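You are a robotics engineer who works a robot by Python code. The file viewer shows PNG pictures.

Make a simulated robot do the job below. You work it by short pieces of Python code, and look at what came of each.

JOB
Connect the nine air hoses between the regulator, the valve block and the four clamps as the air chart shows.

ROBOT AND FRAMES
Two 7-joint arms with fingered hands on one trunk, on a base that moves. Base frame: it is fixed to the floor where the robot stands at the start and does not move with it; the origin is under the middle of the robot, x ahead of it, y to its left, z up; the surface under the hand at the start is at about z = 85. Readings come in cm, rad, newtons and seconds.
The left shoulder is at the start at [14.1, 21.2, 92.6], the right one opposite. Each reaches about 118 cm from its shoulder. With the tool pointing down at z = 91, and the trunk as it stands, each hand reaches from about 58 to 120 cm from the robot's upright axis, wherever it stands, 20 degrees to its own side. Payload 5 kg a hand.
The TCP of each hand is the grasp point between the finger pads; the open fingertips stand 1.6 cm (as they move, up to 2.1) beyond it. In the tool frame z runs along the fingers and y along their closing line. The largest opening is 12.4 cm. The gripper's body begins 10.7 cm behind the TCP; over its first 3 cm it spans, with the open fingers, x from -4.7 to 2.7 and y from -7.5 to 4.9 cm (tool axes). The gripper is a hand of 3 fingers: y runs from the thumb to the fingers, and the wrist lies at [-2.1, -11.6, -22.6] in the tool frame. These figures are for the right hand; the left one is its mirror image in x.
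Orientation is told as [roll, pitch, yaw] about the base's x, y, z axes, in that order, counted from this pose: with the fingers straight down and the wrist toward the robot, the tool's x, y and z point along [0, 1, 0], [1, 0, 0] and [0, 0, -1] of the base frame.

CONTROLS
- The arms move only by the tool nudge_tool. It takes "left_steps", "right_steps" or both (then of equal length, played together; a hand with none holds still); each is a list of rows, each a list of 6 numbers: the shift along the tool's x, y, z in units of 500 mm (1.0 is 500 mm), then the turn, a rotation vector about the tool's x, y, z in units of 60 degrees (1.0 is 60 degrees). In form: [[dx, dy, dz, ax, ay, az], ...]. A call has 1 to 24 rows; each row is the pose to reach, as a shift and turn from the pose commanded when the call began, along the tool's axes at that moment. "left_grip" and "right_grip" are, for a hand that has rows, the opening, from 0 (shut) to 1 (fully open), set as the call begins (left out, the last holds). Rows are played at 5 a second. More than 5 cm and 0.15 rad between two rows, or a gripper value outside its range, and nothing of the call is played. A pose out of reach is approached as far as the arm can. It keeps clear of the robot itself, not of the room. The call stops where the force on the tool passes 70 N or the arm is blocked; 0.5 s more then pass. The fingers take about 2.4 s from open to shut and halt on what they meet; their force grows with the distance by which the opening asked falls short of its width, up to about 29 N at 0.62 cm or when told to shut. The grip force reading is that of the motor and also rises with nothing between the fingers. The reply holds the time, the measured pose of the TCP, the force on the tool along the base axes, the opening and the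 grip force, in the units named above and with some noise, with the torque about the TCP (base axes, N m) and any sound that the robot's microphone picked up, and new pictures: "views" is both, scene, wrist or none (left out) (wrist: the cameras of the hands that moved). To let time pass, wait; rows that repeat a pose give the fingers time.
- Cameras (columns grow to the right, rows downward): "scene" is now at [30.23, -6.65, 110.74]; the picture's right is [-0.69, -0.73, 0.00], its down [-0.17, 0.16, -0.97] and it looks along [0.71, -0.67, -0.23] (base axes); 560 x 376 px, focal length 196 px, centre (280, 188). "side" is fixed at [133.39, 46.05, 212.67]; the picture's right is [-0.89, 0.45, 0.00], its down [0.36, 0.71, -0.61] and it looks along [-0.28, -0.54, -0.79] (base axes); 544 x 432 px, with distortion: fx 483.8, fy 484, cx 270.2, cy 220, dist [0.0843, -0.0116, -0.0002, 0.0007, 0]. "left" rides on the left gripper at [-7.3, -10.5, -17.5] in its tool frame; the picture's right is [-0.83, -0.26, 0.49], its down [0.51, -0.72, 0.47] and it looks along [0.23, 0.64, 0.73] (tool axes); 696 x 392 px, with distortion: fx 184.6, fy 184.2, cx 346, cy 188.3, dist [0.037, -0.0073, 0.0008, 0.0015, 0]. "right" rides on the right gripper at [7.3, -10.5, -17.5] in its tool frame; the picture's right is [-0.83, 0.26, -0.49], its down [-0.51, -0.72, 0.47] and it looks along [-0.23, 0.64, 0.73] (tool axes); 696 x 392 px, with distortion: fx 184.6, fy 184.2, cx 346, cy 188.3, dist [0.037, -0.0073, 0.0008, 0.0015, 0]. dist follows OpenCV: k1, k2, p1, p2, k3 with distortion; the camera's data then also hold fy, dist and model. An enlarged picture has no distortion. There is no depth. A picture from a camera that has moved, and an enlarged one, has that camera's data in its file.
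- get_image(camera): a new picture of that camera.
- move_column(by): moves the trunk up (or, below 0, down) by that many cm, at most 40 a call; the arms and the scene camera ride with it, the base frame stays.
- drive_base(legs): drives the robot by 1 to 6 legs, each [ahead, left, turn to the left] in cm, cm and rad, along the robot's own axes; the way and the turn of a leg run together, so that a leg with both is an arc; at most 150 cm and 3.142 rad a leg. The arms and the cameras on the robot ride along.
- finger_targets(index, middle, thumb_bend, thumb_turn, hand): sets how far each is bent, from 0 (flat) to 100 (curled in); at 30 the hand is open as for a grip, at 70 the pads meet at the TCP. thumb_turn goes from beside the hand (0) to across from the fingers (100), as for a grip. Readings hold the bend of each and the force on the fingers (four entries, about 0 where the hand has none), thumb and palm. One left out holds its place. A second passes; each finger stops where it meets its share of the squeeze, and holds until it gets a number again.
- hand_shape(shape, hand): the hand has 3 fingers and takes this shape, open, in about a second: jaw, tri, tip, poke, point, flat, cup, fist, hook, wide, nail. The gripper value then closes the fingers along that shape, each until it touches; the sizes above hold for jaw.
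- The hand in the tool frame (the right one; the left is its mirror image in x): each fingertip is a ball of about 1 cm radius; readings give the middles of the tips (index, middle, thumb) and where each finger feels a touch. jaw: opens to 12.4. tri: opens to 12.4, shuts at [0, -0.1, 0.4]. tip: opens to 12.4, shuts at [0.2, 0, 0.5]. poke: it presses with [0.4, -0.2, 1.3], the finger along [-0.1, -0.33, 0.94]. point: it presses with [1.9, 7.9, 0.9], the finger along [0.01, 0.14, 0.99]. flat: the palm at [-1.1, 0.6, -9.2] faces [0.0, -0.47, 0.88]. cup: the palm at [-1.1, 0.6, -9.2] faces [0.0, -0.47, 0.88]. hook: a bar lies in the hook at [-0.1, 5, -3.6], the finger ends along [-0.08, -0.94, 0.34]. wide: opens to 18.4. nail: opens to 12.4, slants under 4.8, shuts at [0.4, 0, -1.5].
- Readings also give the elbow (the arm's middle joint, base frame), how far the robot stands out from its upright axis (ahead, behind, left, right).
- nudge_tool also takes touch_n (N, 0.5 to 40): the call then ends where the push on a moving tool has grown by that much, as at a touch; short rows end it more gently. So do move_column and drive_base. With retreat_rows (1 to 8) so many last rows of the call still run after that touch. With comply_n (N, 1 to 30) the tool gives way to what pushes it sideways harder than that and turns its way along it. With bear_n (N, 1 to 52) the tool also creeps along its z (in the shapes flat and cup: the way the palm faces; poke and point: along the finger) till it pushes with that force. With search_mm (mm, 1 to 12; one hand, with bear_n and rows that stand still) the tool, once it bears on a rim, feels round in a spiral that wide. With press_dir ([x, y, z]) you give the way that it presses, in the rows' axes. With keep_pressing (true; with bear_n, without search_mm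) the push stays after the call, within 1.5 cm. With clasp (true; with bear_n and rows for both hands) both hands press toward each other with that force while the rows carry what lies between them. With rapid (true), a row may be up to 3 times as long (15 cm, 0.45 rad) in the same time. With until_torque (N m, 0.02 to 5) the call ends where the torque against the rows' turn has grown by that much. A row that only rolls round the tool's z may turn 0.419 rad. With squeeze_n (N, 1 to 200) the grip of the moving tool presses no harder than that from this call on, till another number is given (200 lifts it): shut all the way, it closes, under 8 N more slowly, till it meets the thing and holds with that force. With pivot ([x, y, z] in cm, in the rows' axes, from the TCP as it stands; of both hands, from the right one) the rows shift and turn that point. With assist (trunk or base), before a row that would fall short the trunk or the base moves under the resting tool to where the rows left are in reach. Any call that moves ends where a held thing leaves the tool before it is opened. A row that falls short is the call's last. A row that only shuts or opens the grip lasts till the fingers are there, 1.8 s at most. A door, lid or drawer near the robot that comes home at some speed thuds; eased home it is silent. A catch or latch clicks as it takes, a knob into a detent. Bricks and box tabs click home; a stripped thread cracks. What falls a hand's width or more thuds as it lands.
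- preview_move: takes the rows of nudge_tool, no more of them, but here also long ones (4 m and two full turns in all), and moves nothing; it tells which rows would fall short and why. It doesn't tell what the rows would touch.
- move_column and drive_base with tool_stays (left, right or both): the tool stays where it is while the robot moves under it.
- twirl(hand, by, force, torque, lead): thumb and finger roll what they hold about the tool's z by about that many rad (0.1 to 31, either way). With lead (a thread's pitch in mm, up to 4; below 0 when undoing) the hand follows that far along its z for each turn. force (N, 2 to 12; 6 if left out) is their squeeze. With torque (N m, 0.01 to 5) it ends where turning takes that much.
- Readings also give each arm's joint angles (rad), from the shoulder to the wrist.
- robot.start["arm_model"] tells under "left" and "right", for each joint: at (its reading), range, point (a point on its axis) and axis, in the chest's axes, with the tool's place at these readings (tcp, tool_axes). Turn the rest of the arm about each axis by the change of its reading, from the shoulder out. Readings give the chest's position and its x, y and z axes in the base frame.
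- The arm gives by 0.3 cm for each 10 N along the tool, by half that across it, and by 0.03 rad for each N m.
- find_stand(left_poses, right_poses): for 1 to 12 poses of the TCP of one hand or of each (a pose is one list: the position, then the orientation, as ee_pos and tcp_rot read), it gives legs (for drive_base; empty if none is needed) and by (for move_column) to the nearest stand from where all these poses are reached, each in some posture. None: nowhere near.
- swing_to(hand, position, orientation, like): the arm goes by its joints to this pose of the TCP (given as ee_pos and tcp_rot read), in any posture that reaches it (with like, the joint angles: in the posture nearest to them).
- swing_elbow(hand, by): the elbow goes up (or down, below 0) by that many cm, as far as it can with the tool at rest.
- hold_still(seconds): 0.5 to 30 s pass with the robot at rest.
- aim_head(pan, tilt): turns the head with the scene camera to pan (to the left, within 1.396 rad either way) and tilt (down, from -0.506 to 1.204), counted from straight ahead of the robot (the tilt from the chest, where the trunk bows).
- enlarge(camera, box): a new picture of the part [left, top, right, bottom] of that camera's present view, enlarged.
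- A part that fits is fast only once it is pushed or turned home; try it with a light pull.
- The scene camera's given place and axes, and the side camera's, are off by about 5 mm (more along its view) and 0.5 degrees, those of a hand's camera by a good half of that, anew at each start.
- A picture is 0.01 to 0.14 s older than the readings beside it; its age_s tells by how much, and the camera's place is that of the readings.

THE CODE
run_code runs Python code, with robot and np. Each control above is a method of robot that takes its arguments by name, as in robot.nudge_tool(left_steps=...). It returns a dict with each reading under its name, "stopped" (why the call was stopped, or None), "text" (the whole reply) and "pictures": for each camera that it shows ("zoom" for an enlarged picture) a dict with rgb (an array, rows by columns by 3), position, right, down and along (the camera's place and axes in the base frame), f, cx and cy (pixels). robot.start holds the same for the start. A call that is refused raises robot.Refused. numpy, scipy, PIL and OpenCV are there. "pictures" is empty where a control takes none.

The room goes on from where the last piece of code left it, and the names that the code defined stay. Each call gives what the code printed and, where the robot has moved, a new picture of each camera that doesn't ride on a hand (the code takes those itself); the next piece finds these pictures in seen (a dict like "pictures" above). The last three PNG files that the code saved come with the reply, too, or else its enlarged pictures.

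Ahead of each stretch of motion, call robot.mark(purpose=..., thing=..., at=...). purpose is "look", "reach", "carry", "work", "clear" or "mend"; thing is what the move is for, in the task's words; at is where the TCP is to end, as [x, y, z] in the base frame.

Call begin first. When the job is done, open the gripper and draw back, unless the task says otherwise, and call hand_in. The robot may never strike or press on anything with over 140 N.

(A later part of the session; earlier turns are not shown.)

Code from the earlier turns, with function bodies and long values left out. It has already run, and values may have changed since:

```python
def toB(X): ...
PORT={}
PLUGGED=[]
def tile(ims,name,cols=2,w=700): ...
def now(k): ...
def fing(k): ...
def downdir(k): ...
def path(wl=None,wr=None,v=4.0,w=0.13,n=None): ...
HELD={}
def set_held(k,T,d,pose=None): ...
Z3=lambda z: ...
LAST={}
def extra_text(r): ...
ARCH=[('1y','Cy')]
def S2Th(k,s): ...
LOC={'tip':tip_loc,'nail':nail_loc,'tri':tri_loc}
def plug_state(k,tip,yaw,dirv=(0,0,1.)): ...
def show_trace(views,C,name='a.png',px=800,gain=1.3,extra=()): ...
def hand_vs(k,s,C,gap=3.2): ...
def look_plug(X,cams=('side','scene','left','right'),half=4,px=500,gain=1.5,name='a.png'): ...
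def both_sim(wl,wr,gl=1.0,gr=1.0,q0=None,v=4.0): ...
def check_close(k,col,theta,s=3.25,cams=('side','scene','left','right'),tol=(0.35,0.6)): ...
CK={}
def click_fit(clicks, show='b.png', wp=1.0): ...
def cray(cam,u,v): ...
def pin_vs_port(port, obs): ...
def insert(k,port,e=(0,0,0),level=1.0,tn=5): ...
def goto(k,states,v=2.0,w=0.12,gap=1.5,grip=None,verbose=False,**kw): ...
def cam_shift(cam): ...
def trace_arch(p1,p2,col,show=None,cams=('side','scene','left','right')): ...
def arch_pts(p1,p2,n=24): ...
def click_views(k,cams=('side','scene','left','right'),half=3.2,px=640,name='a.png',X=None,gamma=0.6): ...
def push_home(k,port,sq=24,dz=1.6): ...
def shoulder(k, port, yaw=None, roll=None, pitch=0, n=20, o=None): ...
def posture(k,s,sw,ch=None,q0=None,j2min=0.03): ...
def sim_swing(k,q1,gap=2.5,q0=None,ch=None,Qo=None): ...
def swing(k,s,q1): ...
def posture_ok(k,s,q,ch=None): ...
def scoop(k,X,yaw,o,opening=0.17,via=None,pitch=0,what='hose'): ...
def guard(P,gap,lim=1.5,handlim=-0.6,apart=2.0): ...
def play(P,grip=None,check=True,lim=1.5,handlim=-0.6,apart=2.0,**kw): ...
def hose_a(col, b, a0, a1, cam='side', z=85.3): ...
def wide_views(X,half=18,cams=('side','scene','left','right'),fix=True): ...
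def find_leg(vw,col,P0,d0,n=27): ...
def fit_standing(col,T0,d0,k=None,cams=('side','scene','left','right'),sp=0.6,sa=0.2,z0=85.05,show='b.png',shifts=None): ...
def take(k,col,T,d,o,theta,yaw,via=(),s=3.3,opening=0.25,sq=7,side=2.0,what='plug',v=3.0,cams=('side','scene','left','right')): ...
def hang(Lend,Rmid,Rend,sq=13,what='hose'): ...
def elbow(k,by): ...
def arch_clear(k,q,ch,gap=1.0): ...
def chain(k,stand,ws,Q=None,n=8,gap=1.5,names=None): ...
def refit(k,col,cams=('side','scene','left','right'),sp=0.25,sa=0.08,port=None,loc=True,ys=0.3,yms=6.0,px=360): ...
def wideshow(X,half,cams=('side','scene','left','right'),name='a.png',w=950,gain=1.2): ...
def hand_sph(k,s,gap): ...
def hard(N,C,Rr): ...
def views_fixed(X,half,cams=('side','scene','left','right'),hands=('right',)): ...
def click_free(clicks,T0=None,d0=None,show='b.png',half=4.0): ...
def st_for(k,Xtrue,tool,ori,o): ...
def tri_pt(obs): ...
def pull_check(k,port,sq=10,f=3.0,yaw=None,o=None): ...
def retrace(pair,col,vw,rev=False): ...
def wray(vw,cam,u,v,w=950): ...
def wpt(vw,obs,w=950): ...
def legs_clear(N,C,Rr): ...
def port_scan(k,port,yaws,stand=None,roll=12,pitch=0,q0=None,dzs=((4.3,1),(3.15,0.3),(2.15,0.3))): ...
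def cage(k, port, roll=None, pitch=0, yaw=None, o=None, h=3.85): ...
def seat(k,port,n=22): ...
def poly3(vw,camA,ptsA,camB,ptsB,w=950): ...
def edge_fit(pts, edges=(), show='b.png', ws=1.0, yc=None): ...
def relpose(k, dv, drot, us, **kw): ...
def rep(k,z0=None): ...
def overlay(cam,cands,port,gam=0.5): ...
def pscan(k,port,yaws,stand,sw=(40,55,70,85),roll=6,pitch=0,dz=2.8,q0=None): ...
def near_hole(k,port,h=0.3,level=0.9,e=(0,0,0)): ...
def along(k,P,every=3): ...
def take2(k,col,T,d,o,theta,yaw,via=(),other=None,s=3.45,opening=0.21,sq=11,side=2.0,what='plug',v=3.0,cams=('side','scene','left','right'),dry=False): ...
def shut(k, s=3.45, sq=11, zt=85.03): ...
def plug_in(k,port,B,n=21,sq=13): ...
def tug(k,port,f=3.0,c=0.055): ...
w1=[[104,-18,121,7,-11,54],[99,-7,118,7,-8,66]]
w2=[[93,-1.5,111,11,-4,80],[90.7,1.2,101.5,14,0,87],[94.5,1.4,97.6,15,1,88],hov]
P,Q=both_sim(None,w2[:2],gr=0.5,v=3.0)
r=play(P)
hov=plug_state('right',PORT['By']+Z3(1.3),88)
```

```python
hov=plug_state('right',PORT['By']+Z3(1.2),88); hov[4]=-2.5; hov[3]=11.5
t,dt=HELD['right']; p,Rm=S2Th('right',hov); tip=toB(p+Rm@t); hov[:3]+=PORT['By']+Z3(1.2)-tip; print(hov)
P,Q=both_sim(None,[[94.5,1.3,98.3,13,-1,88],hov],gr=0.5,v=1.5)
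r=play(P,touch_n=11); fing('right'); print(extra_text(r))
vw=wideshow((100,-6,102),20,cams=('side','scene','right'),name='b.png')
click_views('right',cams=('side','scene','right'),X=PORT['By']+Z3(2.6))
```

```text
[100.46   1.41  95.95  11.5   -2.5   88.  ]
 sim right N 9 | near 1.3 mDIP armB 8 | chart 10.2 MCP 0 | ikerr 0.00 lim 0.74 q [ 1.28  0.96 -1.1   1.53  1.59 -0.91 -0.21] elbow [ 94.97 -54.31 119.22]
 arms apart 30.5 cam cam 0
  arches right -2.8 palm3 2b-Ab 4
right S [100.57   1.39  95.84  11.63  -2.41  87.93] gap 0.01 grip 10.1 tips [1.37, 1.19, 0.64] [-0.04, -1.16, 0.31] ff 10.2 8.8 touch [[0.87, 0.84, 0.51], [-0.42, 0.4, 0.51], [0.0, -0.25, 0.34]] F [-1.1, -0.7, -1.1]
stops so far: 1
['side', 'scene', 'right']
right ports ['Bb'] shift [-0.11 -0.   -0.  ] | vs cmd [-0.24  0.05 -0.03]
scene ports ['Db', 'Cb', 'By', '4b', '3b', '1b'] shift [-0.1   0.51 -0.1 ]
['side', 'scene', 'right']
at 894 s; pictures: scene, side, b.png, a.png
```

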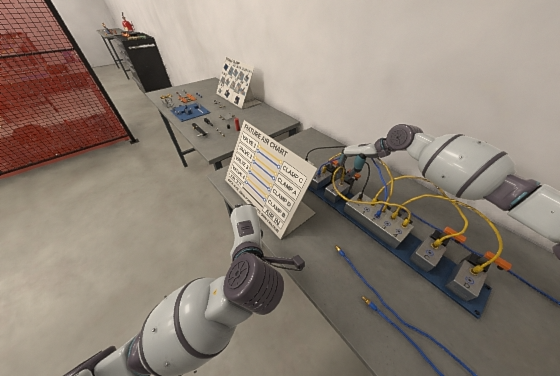

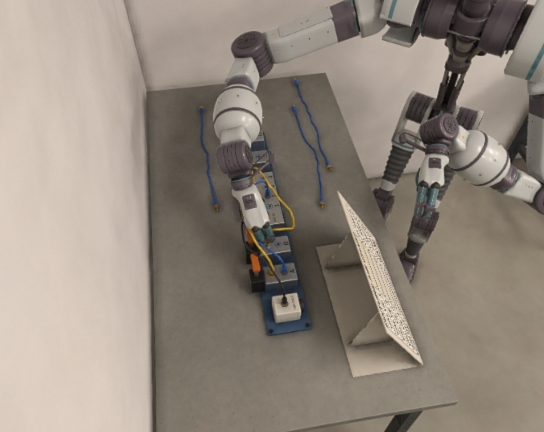

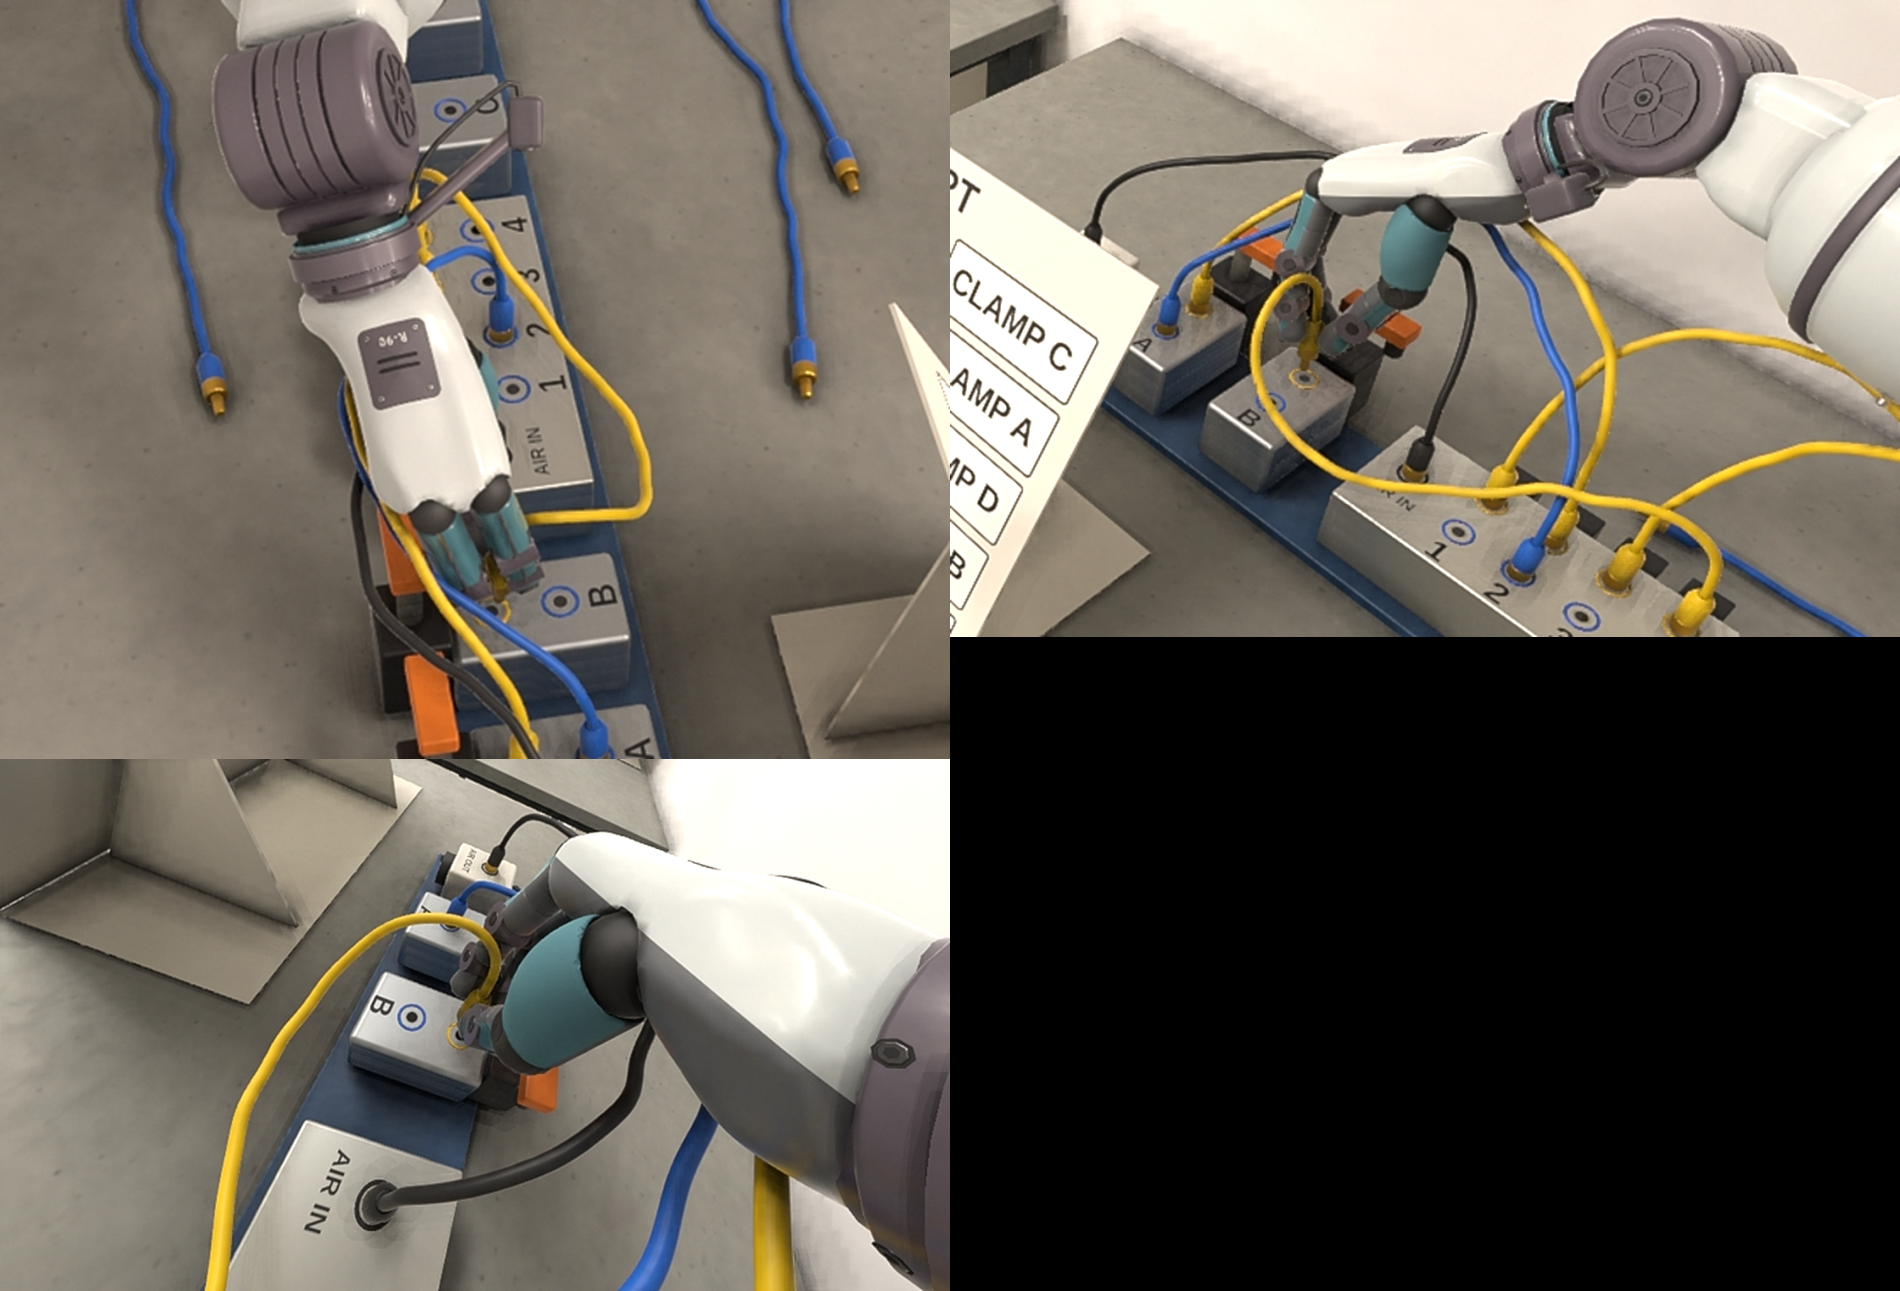

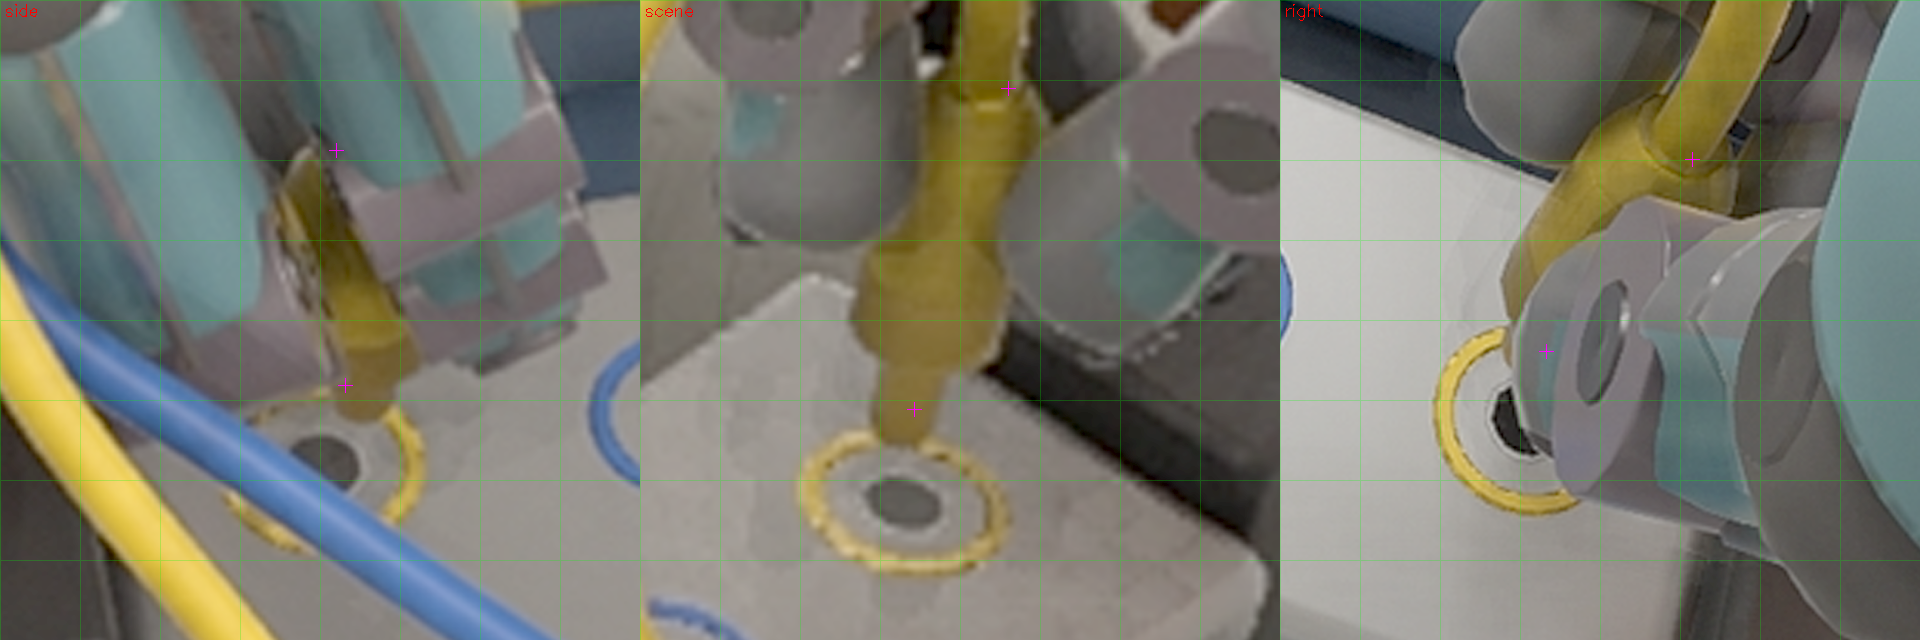

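```python
B=pin_vs_port('By',[('scene',(264,413),(262,503)),('side',(364,392),(322,464)),('right',(256,345),(248,420))])
T,d=edge_fit([('scene',0.33,264,413),('scene',4.5,348,92),('side',0.33,364,392),('right',4.5,408,140)],[('right',0.8,222,275,None),('scene',0.8,210,315,None),('scene',0.8,365,320,None),('right',0.3,224,345,None)],ws=0.3)
Xt=pin_vs_port('By',[('scene',(348,92),(262,503)),('right',(408,140),(248,420))]); d2=(Xt-B)/np.linalg.norm(Xt-B); print(d,d2,np.linalg.norm(Xt-B))
```

```text
scene port off [-0. -3.]
   side port off [ 0. -4.]
   right port off [2. 2.]
ball - port [-0.38  0.13  1.41] miss [0.05, 0.05, 0.0]
right tip [100.26   1.51  92.24] dir [0.02 0.06 1.  ] elev 86.4 az 69.6 | in hand: theta 79.5 yawmis 5.9 pinch at 3.67 offset [-0.11  0.26  0.01] | sd [0.03 0.05 0.05] chi 13.4
   scene port off [-0. -3.]
   right port off [2. 2.]
ball - port [-0.27  0.33  5.6 ] miss [0.06, 0.06]
[0.02 0.06 1.  ] [0.03 0.05 1.  ] 4.201316688529332
at 894 s; pictures: b.png
```

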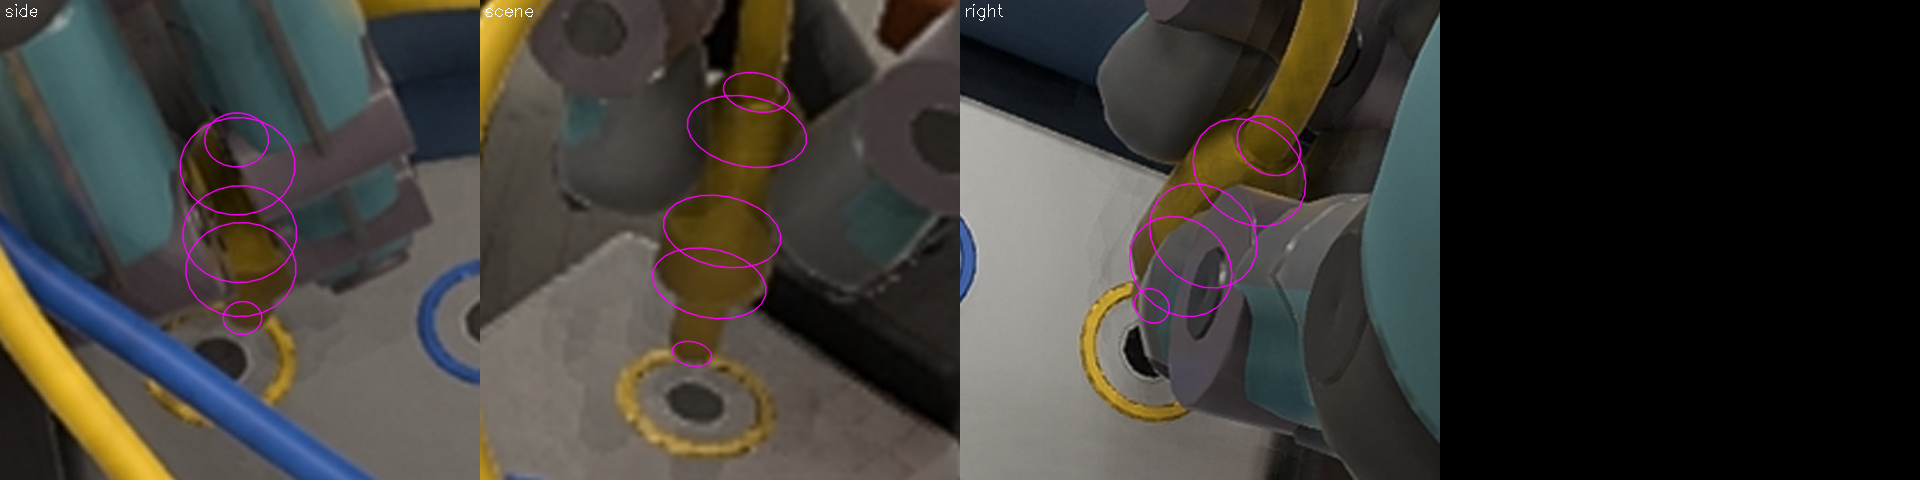

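```python
pose=CK['pose']; LAST['right']=(B-0.33*d2,d2,pose); set_held('right',B-0.33*d2,d2,pose)
near_hole('right','By',h=0.25,level=0.8)
click_views('right',cams=('side','scene','right'),X=PORT['By']+Z3(1),half=2)
```

```text
right S [100.93   1.24  95.16  10.43  -4.98  87.99] gap 0.01 grip 7.7 tips [1.37, 1.19, 0.64] [-0.14, -1.24, 0.28] ff 7.8 6.5 touch [[0.83, 0.9, 0.53], [-0.5, 0.43, 0.42], [0.03, -0.3, 0.46]] F [0.3, 0.2, -1.1]
right ports ['Bb'] shift [-0.18 -0.01 -0.01] | vs cmd [-0.08  0.05  0.09]
scene ports ['Db', 'Cb', '4b', '3b', '1b'] shift [-0.12  0.51 -0.08]
['side', 'scene', 'right']
at 895 s; pictures: scene, side, a.png
```

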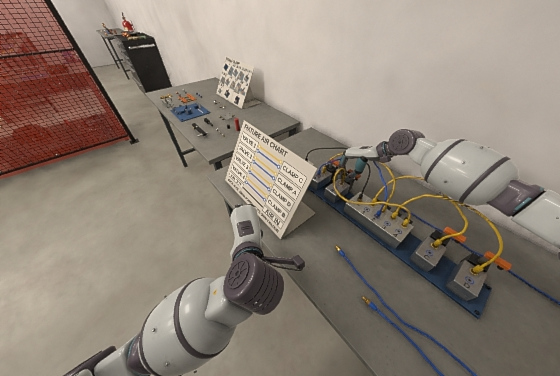

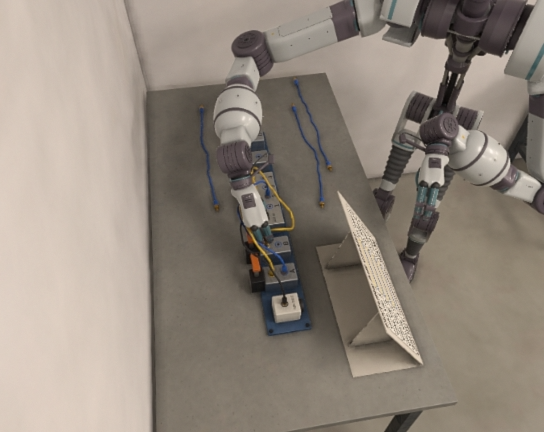

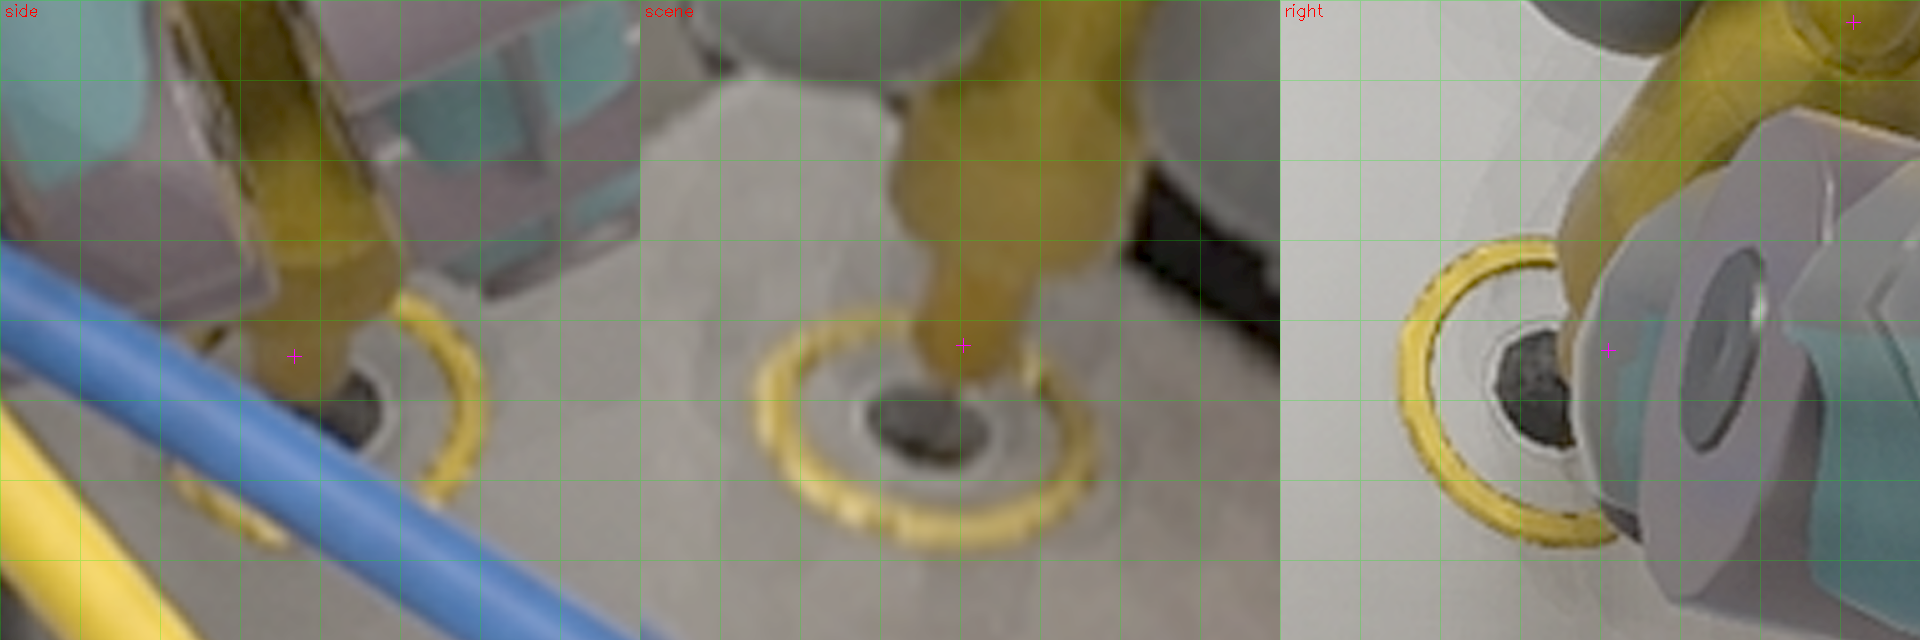

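```python
B=pin_vs_port('By',[('scene',(328,336),(288,426)),('side',(298,358),(325,410)),('right',(328,348),(280,390))])
if np.linalg.norm((B-PORT['By'])[:2])<0.3:
    ok=plug_in('right','By',B,sq=12); print(ok)
```

```text
scene port off [ 4. -8.]
   side port off [ 4. -1.]
   right port off [10.  2.]
ball - port [0.15 0.02 0.67] miss [0.03, 0.03, 0.05]
  > stops so far: 1 | stopped in row 7 (right hand): the force on the tool changed by as much as was asked; the commanded pose now lies on the row's line, as far along as the tool got
right S [100.78   1.28  94.28  10.43  -4.98  87.99] gap 0.01 grip 10.4 tips [1.38, 1.26, 0.59] [-0.14, -1.12, 0.18] ff 9.6 9.1 touch [[0.71, 0.87, 0.46], [-0.49, 0.38, 0.43], [-0.04, -0.3, 0.29]] F [-0.7, -1.0, 0.6]
   sank 0.88 F [-0.38 -1.16  0.6 ] M [-0.02  0.    0.02] [9.6, 6.2, 0.0, 0.0, 9.1, 0.0] [[1.38, 1.26, 0.59], [-1.26, 0.34, 0.32], [-0.14, -1.12, 0.18]]
depth 0.54
  > stops so far: 1
right S [100.76   1.09  93.44  10.31  -5.39  87.93] gap 0.01 grip 12.0 tips [1.37, 1.16, 0.6] [-0.1, -0.92, 0.26] ff 11.3 14.6 touch [[0.82, 0.83, 0.32], [-0.46, 0.37, 0.35], [-0.02, -0.17, 0.38]] F [0.12, -2.11, 12.08]
   sank 1.72 F [ 0.73 -1.98 12.08] M [-0.01 -0.04  0.04] [11.3, 7.6, 0.1, 0.0, 14.6, 0.0] [[1.37, 1.16, 0.6], [-1.34, 0.08, 0.26], [-0.1, -0.92, 0.26]]
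False
at 899 s; pictures: scene, side
```

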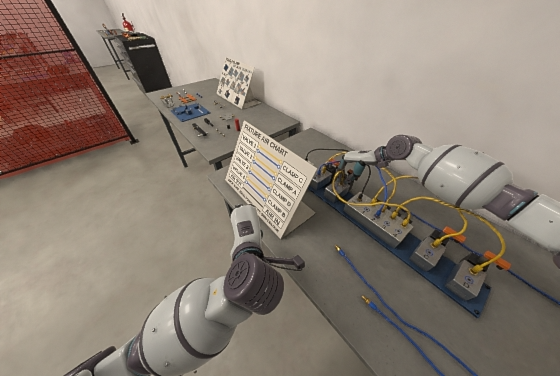

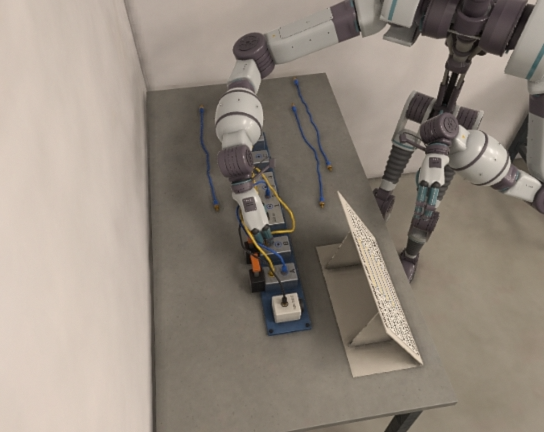

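```python
click_views('right',cams=('side','scene','right'),X=PORT['By']+Z3(1.5),half=2.6)
ims=[]
for c in ('side','scene','right'): ims+=overlay(c,[(PORT['By']-Z3(1.0),(0,0,1))],'By')
tile(ims,'b.png',cols=3,w=640)
```

```text
right ports ['Bb'] shift [-0.16  0.15  0.09] | vs cmd [-0.27  0.02  0.1 ]
scene ports ['Db', 'Cb', 'Bb', '4b', '3b', '1b'] shift [-0.11  0.51 -0.09]
['side', 'scene', 'right']
at 899 s; pictures: a.png, b.png
```

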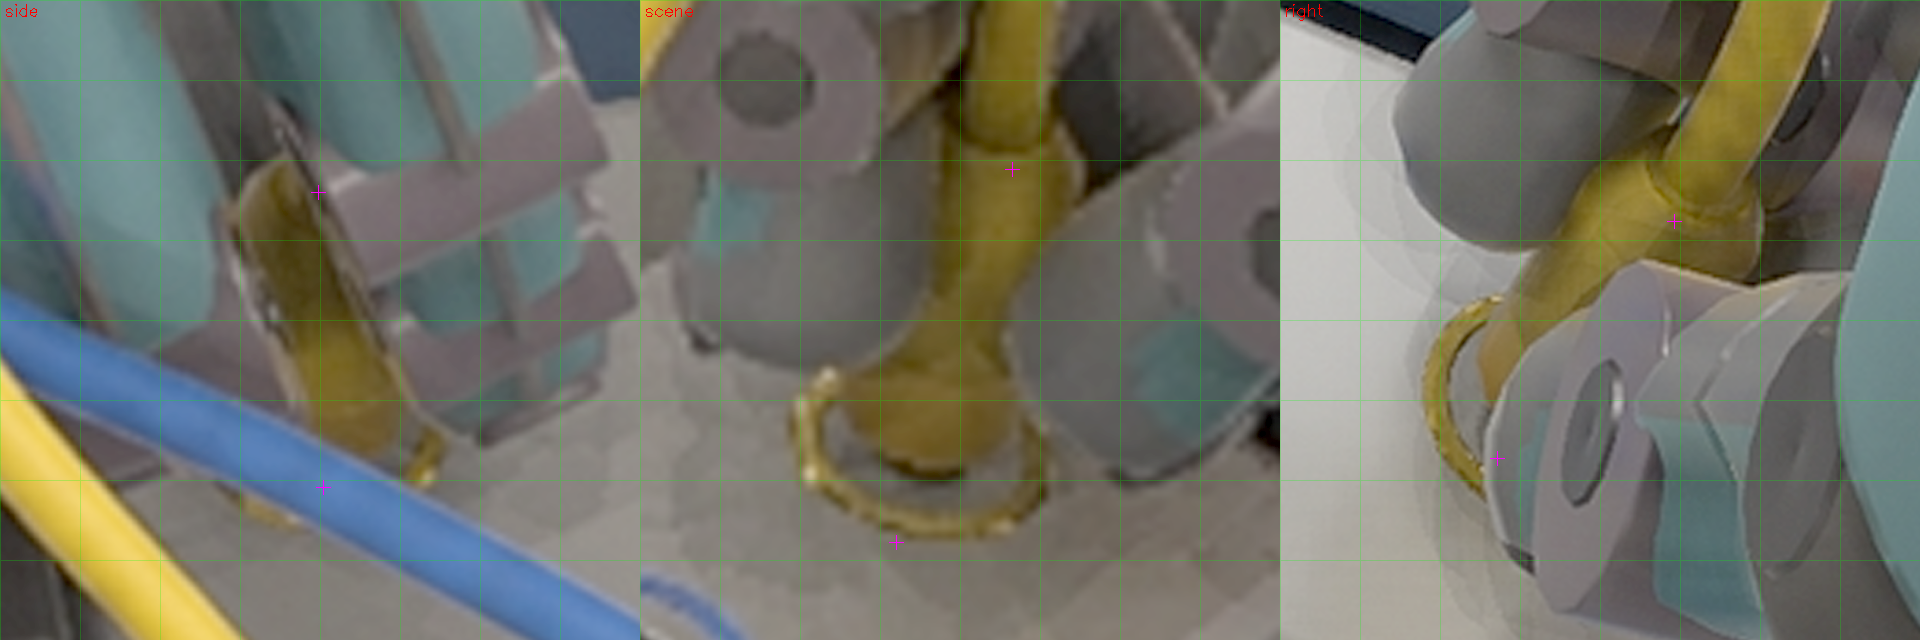

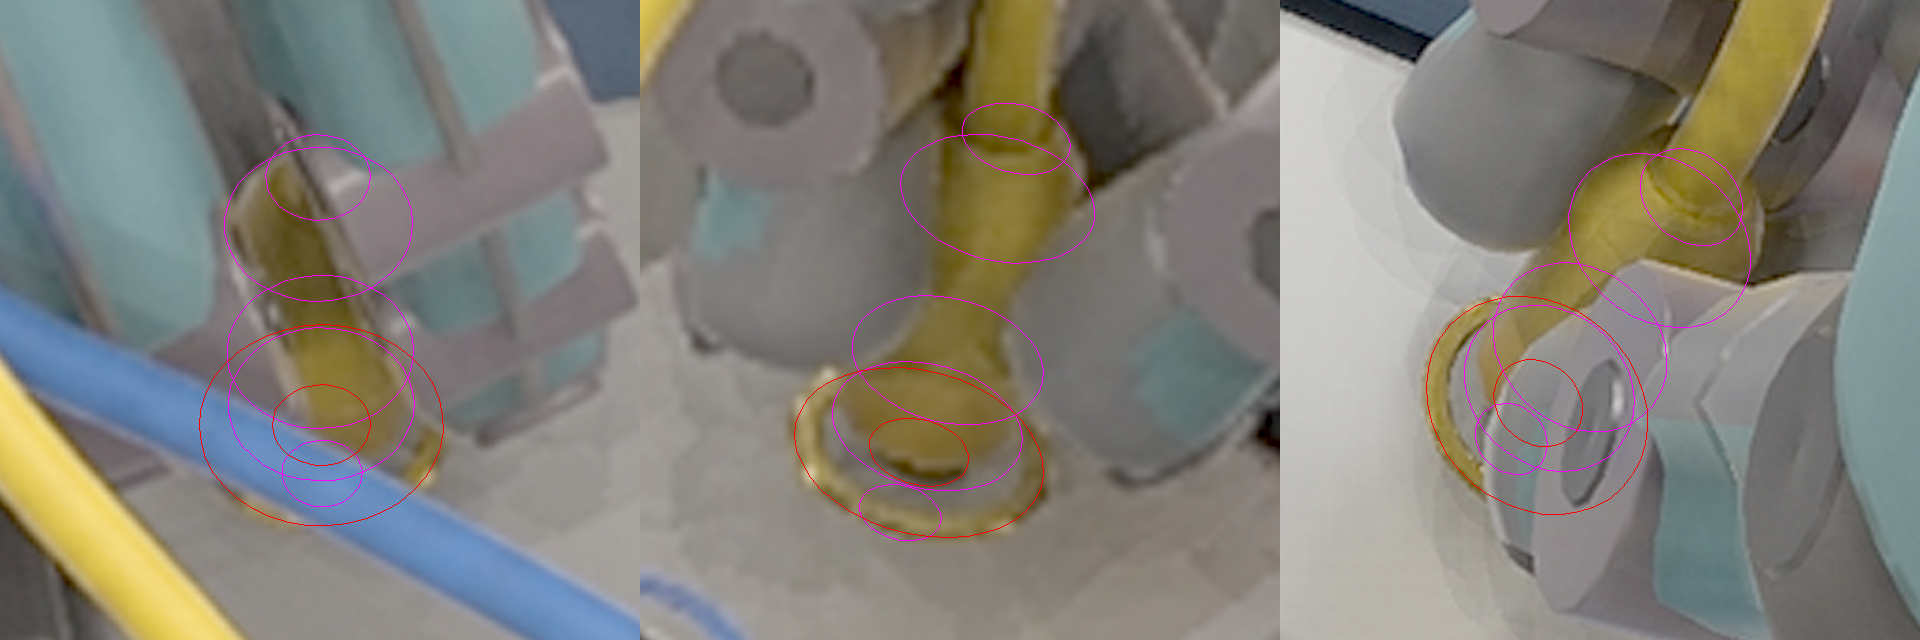

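```python
z0=now('right')[2]
r=relpose('right',[0,-0.05,0],[0,0,0],(1,)*5,bear_n=23,press_dir=downdir('right'),squeeze_n=13,right_grip=0.0); rep('right',z0)
print('snap' in r['text'])
```

```text
> heard: snap | stops so far: 1
right S [100.78   1.04  92.91  10.31  -5.5   87.93] gap 0.01 grip 13.1 tips [1.37, 1.24, 0.63] [-0.04, -0.93, 0.34] ff 14.0 17.2 touch [[0.95, 0.94, 0.34], [-0.45, 0.37, 0.35], [0.06, -0.21, 0.38]] F [-0.37, -4.16, 16.79]
   sank 0.53 F [ 0.87 -4.09 16.79] M [-0.01 -0.04  0.02] [14.0, 9.8, 0.0, 0.0, 17.2, 0.0] [[1.37, 1.24, 0.63], [-1.21, -0.02, 0.25], [-0.04, -0.93, 0.34]]
True
at 900 s; pictures: scene, side
```

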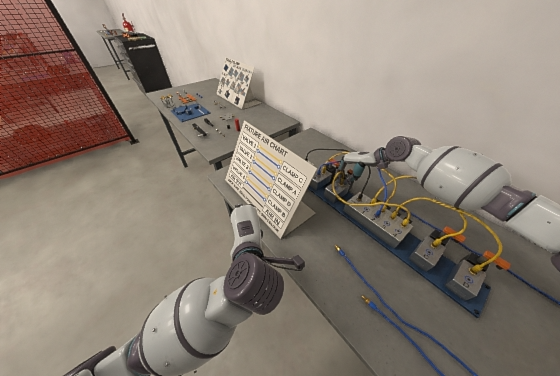

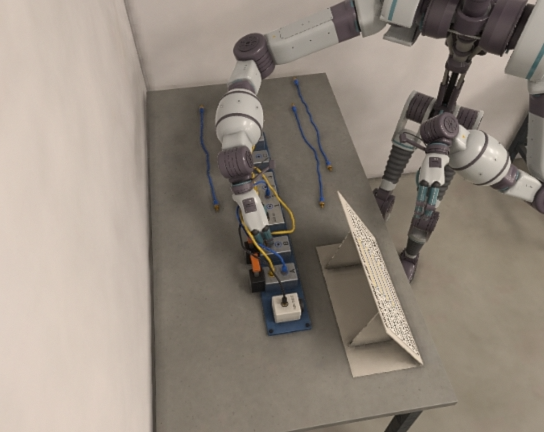

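```python
print(tug('right','By'))
vw=wideshow((100,-8,100),20,cams=('side','scene','right'),name='b.png')
click_views('right',cams=('side','scene','right'),X=PORT['By']+Z3(1.5),half=2.6)
```

```text
> stops so far: 1
right S [100.79   1.09  93.19  10.37  -5.04  87.93] gap 0.01 grip 12.6 tips [1.4, 1.19, 0.66] [-0.04, -0.93, 0.34] ff 13.7 12.3 touch [[0.89, 0.91, 0.33], [-0.52, 0.52, 0.41], [0.06, -0.23, 0.3]] F [0.4, -1.11, 3.17]
   sank -0.28 F [ 0.71 -0.94  3.17] M [-0.06 -0.08  0.01] [13.7, 11.3, 0.1, 0.0, 12.3, 0.0] [[1.4, 1.19, 0.66], [-1.21, -0.02, 0.25], [-0.04, -0.93, 0.34]]
  > stops so far: 1
right S [100.78   1.1   93.23  10.31  -4.98  87.99] gap 0.01 grip 12.5 tips [1.4, 1.19, 0.66] [-0.04, -0.93, 0.34] ff 13.2 11.6 touch [[0.93, 1.03, 0.22], [-0.67, 0.5, 0.53], [-0.04, -0.24, 0.37]] F [1.13, -2.1, -2.22]
   sank -0.32 F [ 1.7  -1.68 -2.22] M [-0.08 -0.07  0.02] [13.2, 11.5, 0.0, 0.0, 11.6, 0.1] [[1.4, 1.19, 0.66], [-1.21, -0.02, 0.25], [-0.04, -0.93, 0.34]]
pull 2.2 N, hand rose 0.32
True
['side', 'scene', 'right']
right ports ['Bb'] shift [-0.12  0.05  0.03] | vs cmd [-0.29 -0.06 -0.08]
scene ports ['Db', 'Cb', 'Bb', '4b', '3b', '1b'] shift [-0.11  0.5  -0.1 ]
['side', 'scene', 'right']
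at 902 s; pictures: scene, side, b.png, a.png
```

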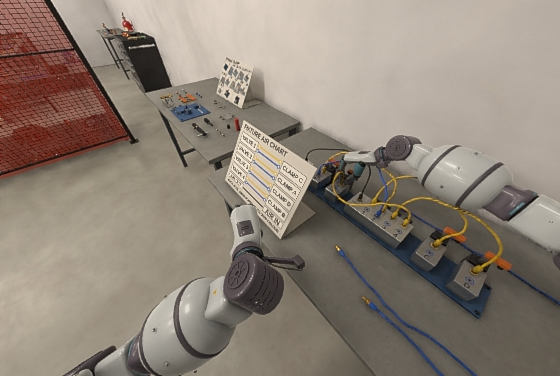

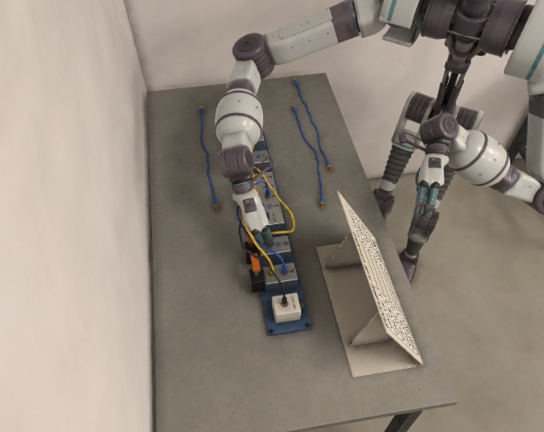

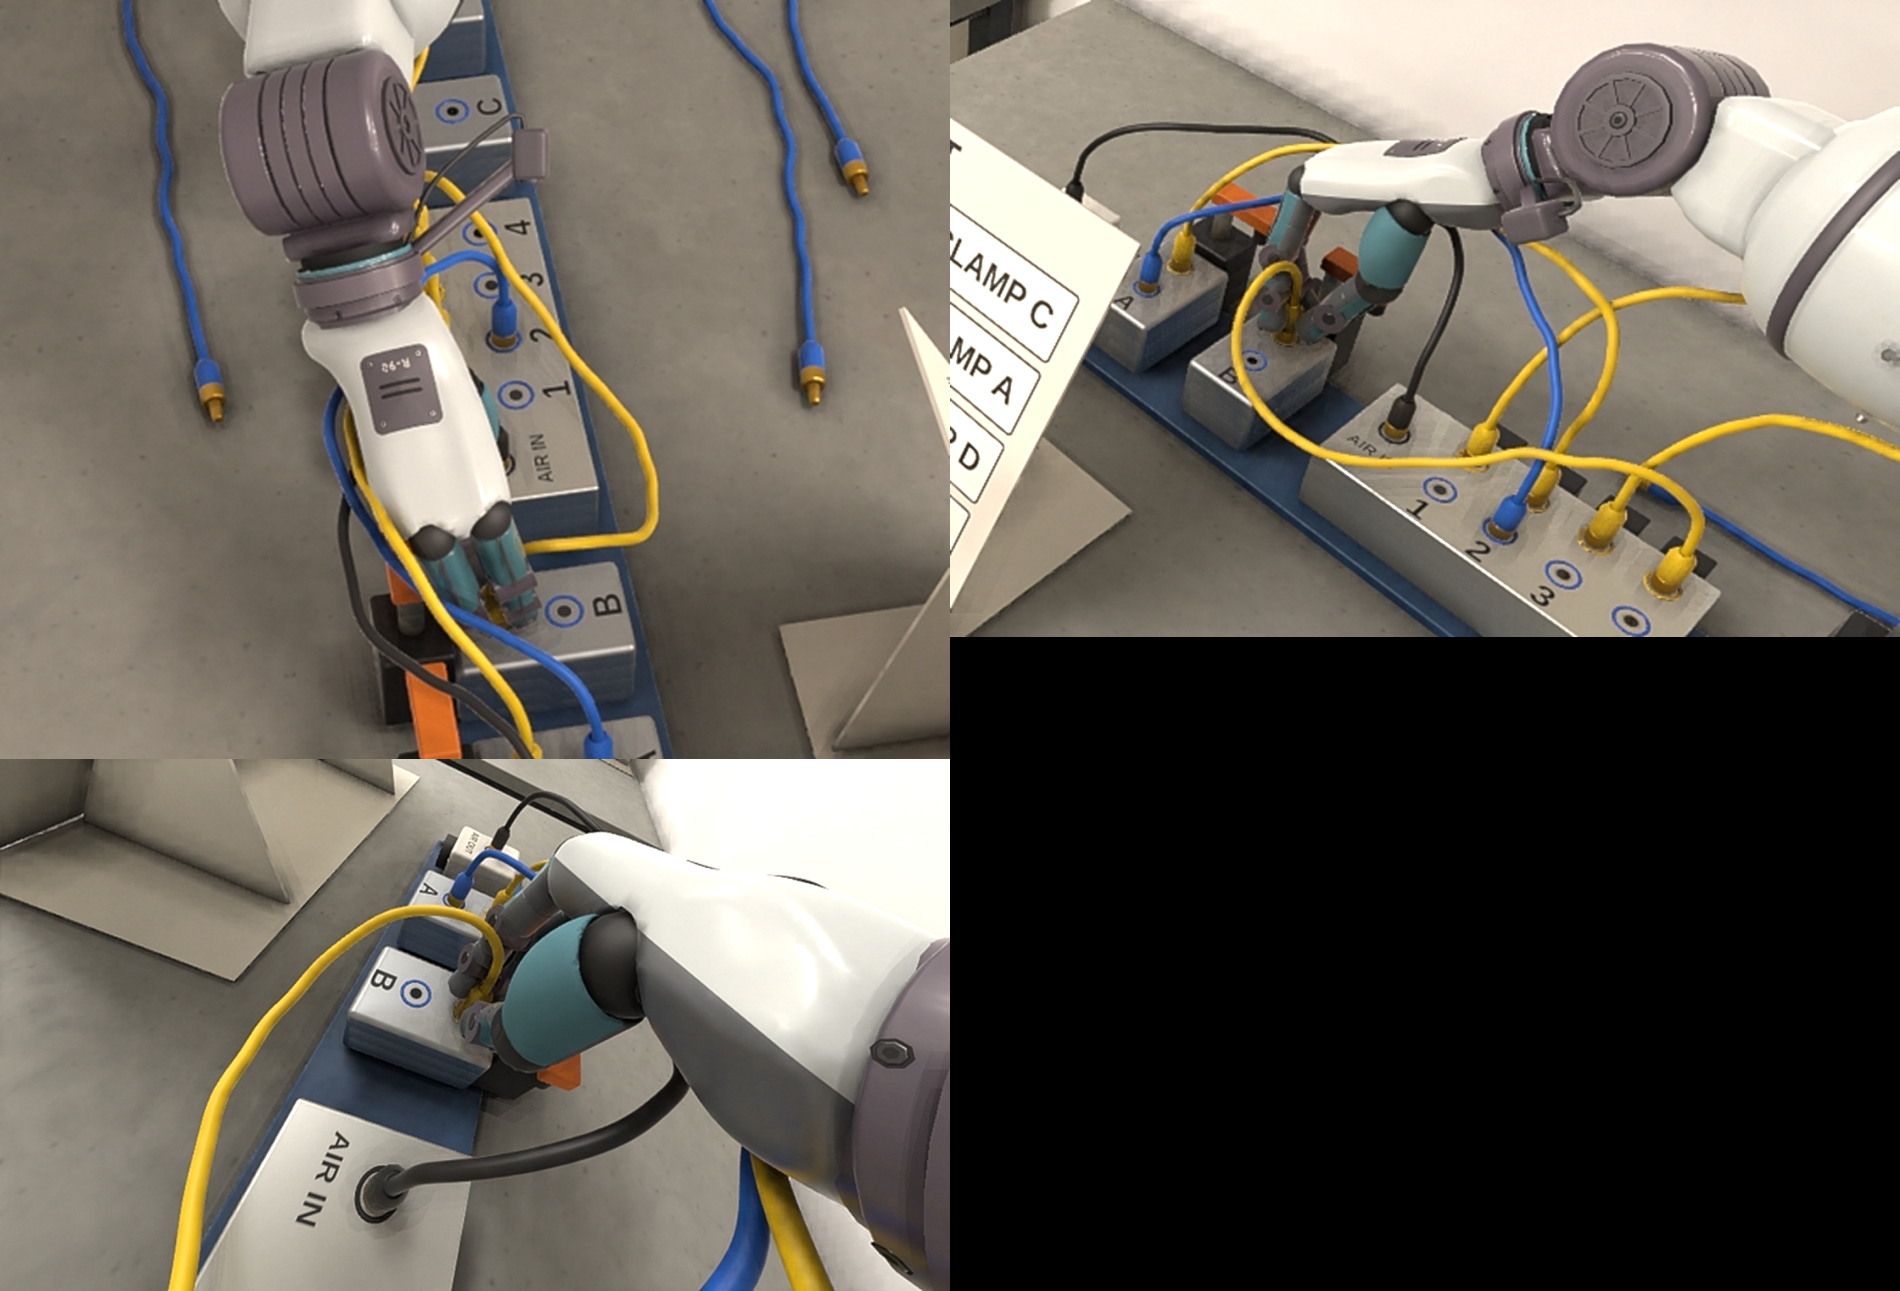

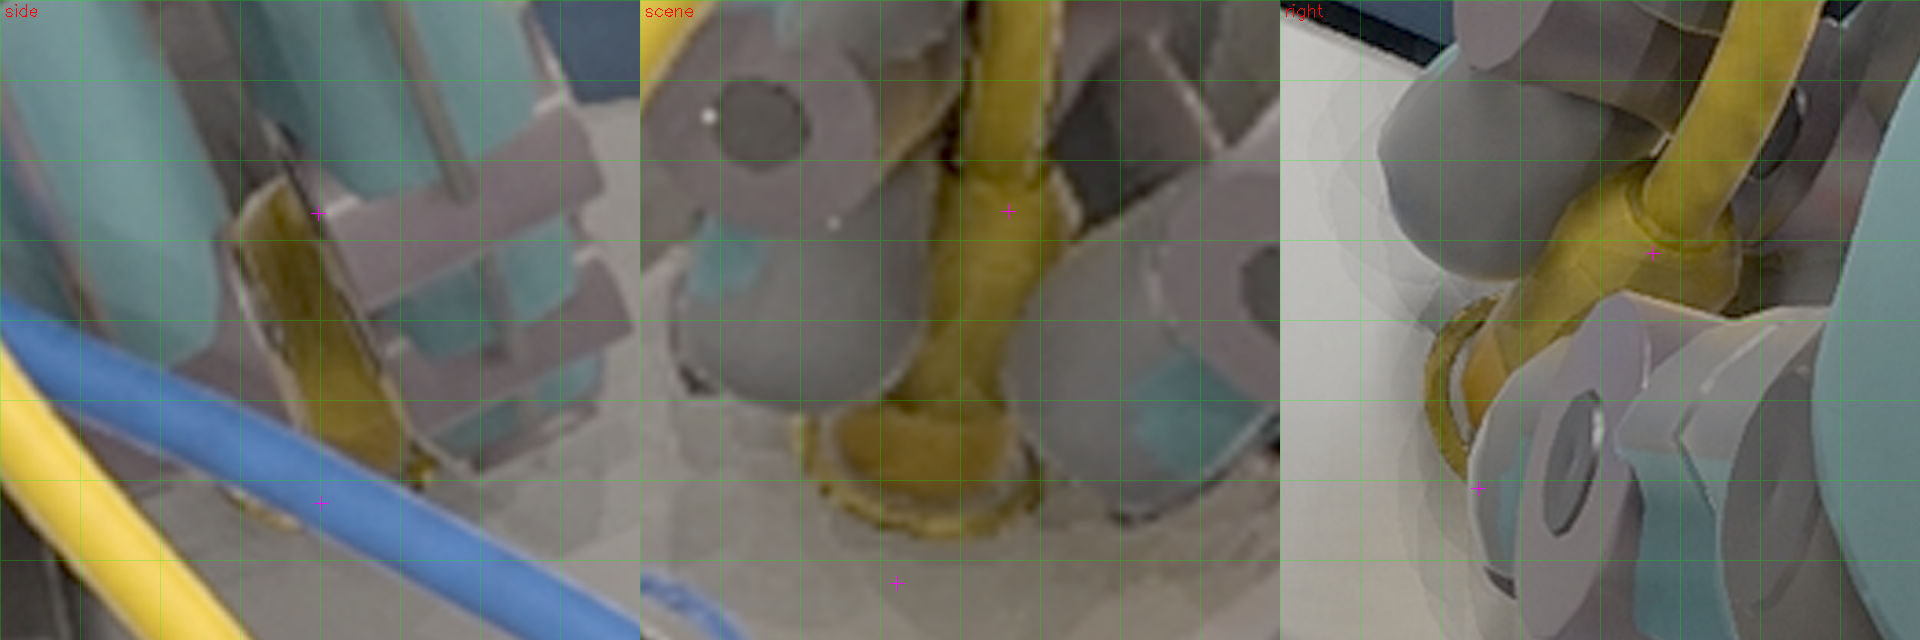

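```python
PLUGGED.append('By'); ARCH.append(('4y','By'))
vw=wide_views((96,-11,98),18,cams=('side','scene','right'))
C=retrace(('4y','By'),'y',vw); print(np.round(C[::2],1).tolist())
print([(n,np.round(c,1).tolist(),r) for n,c,r in LOC['tri'](2.4)])
```

```text
('4y', 'By') apex [ 91.  -20.4 107.7] a range [ 90.9 100.4]
[[100.4, -26.5, 94.4], [100.0, -26.6, 96.3], [99.3, -26.4, 98.2], [98.3, -25.9, 99.8], [96.8, -25.7, 101.2], [95.3, -25.7, 102.5], [93.8, -25.7, 103.9], [92.5, -25.1, 105.3], [91.4, -24.0, 106.5], [90.9, -22.4, 107.5], [91.0, -20.4, 107.7], [91.3, -18.5, 107.2], [92.0, -16.9, 106.2], [92.9, -15.4, 105.2], [93.6, -13.9, 104.2], [94.4, -12.3, 103.2], [95.2, -10.7, 102.3], [95.9, -9.2, 101.3], [96.5, -7.6, 100.2], [97.3, -6.0, 99.2], [98.1, -4.4, 98.3], [98.8, -2.8, 97.3], [99.4, -1.3, 96.2], [100.0, 0.3, 95.1]]
[('tip', [1.2, 2.1, 0.6], 0.87), ('ttip', [0.0, -2.2, 0.4], 1.0), ('DIP', [1.2, 2.9, -1.1], 0.95), ('tIP', [0.0, -3.5, -1.8], 1.15), ('tdist', [0.0, -2.9, -0.7], 1.0), ('imid', [1.2, 3.7, -2.4], 0.95), ('PIP', [1.2, 4.5, -3.7], 1.15), ('MCP', [1.2, 3.6, -9.2], 1.4), ('prox', [1.2, 4.1, -6.5], 1.15), ('tprox', [0.0, -4.1, -3.5], 1.1), ('tMCP', [0.0, -4.7, -5.3], 1.5), ('mPIP', [-1.6, 4.5, -3.7], 1.15), ('mDIP', [-1.3, 2.9, -1.1], 0.95), ('mmid', [-1.4, 3.7, -2.4], 0.95), ('mtip', [-1.2, 2.1, 0.6], 0.87), ('mMCP', [-2.2, 3.6, -9.2], 1.4), ('mprox', [-1.9, 4.1, -6.5], 1.15), ('palm1', [-0.7, 2.0, -10.5], 3.0), ('thenar', [0.4, -4.6, -9.0], 2.4), ('palm2', [-1.0, -1.0, -12.5], 3.6), ('palm3', [-1.0, -4.5, -13.5], 3.8), ('flange', [-2.1, -7.2, -16.8], 4.5), ('cam', [7.6, -11.4, -18.5], 2.0), ('stalk', [3.5, -9.5, -17.5], 1.0)]
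at 902 s; pictures: 4336_zoom.png, 4338_zoom.png, 4340_zoom.png
```

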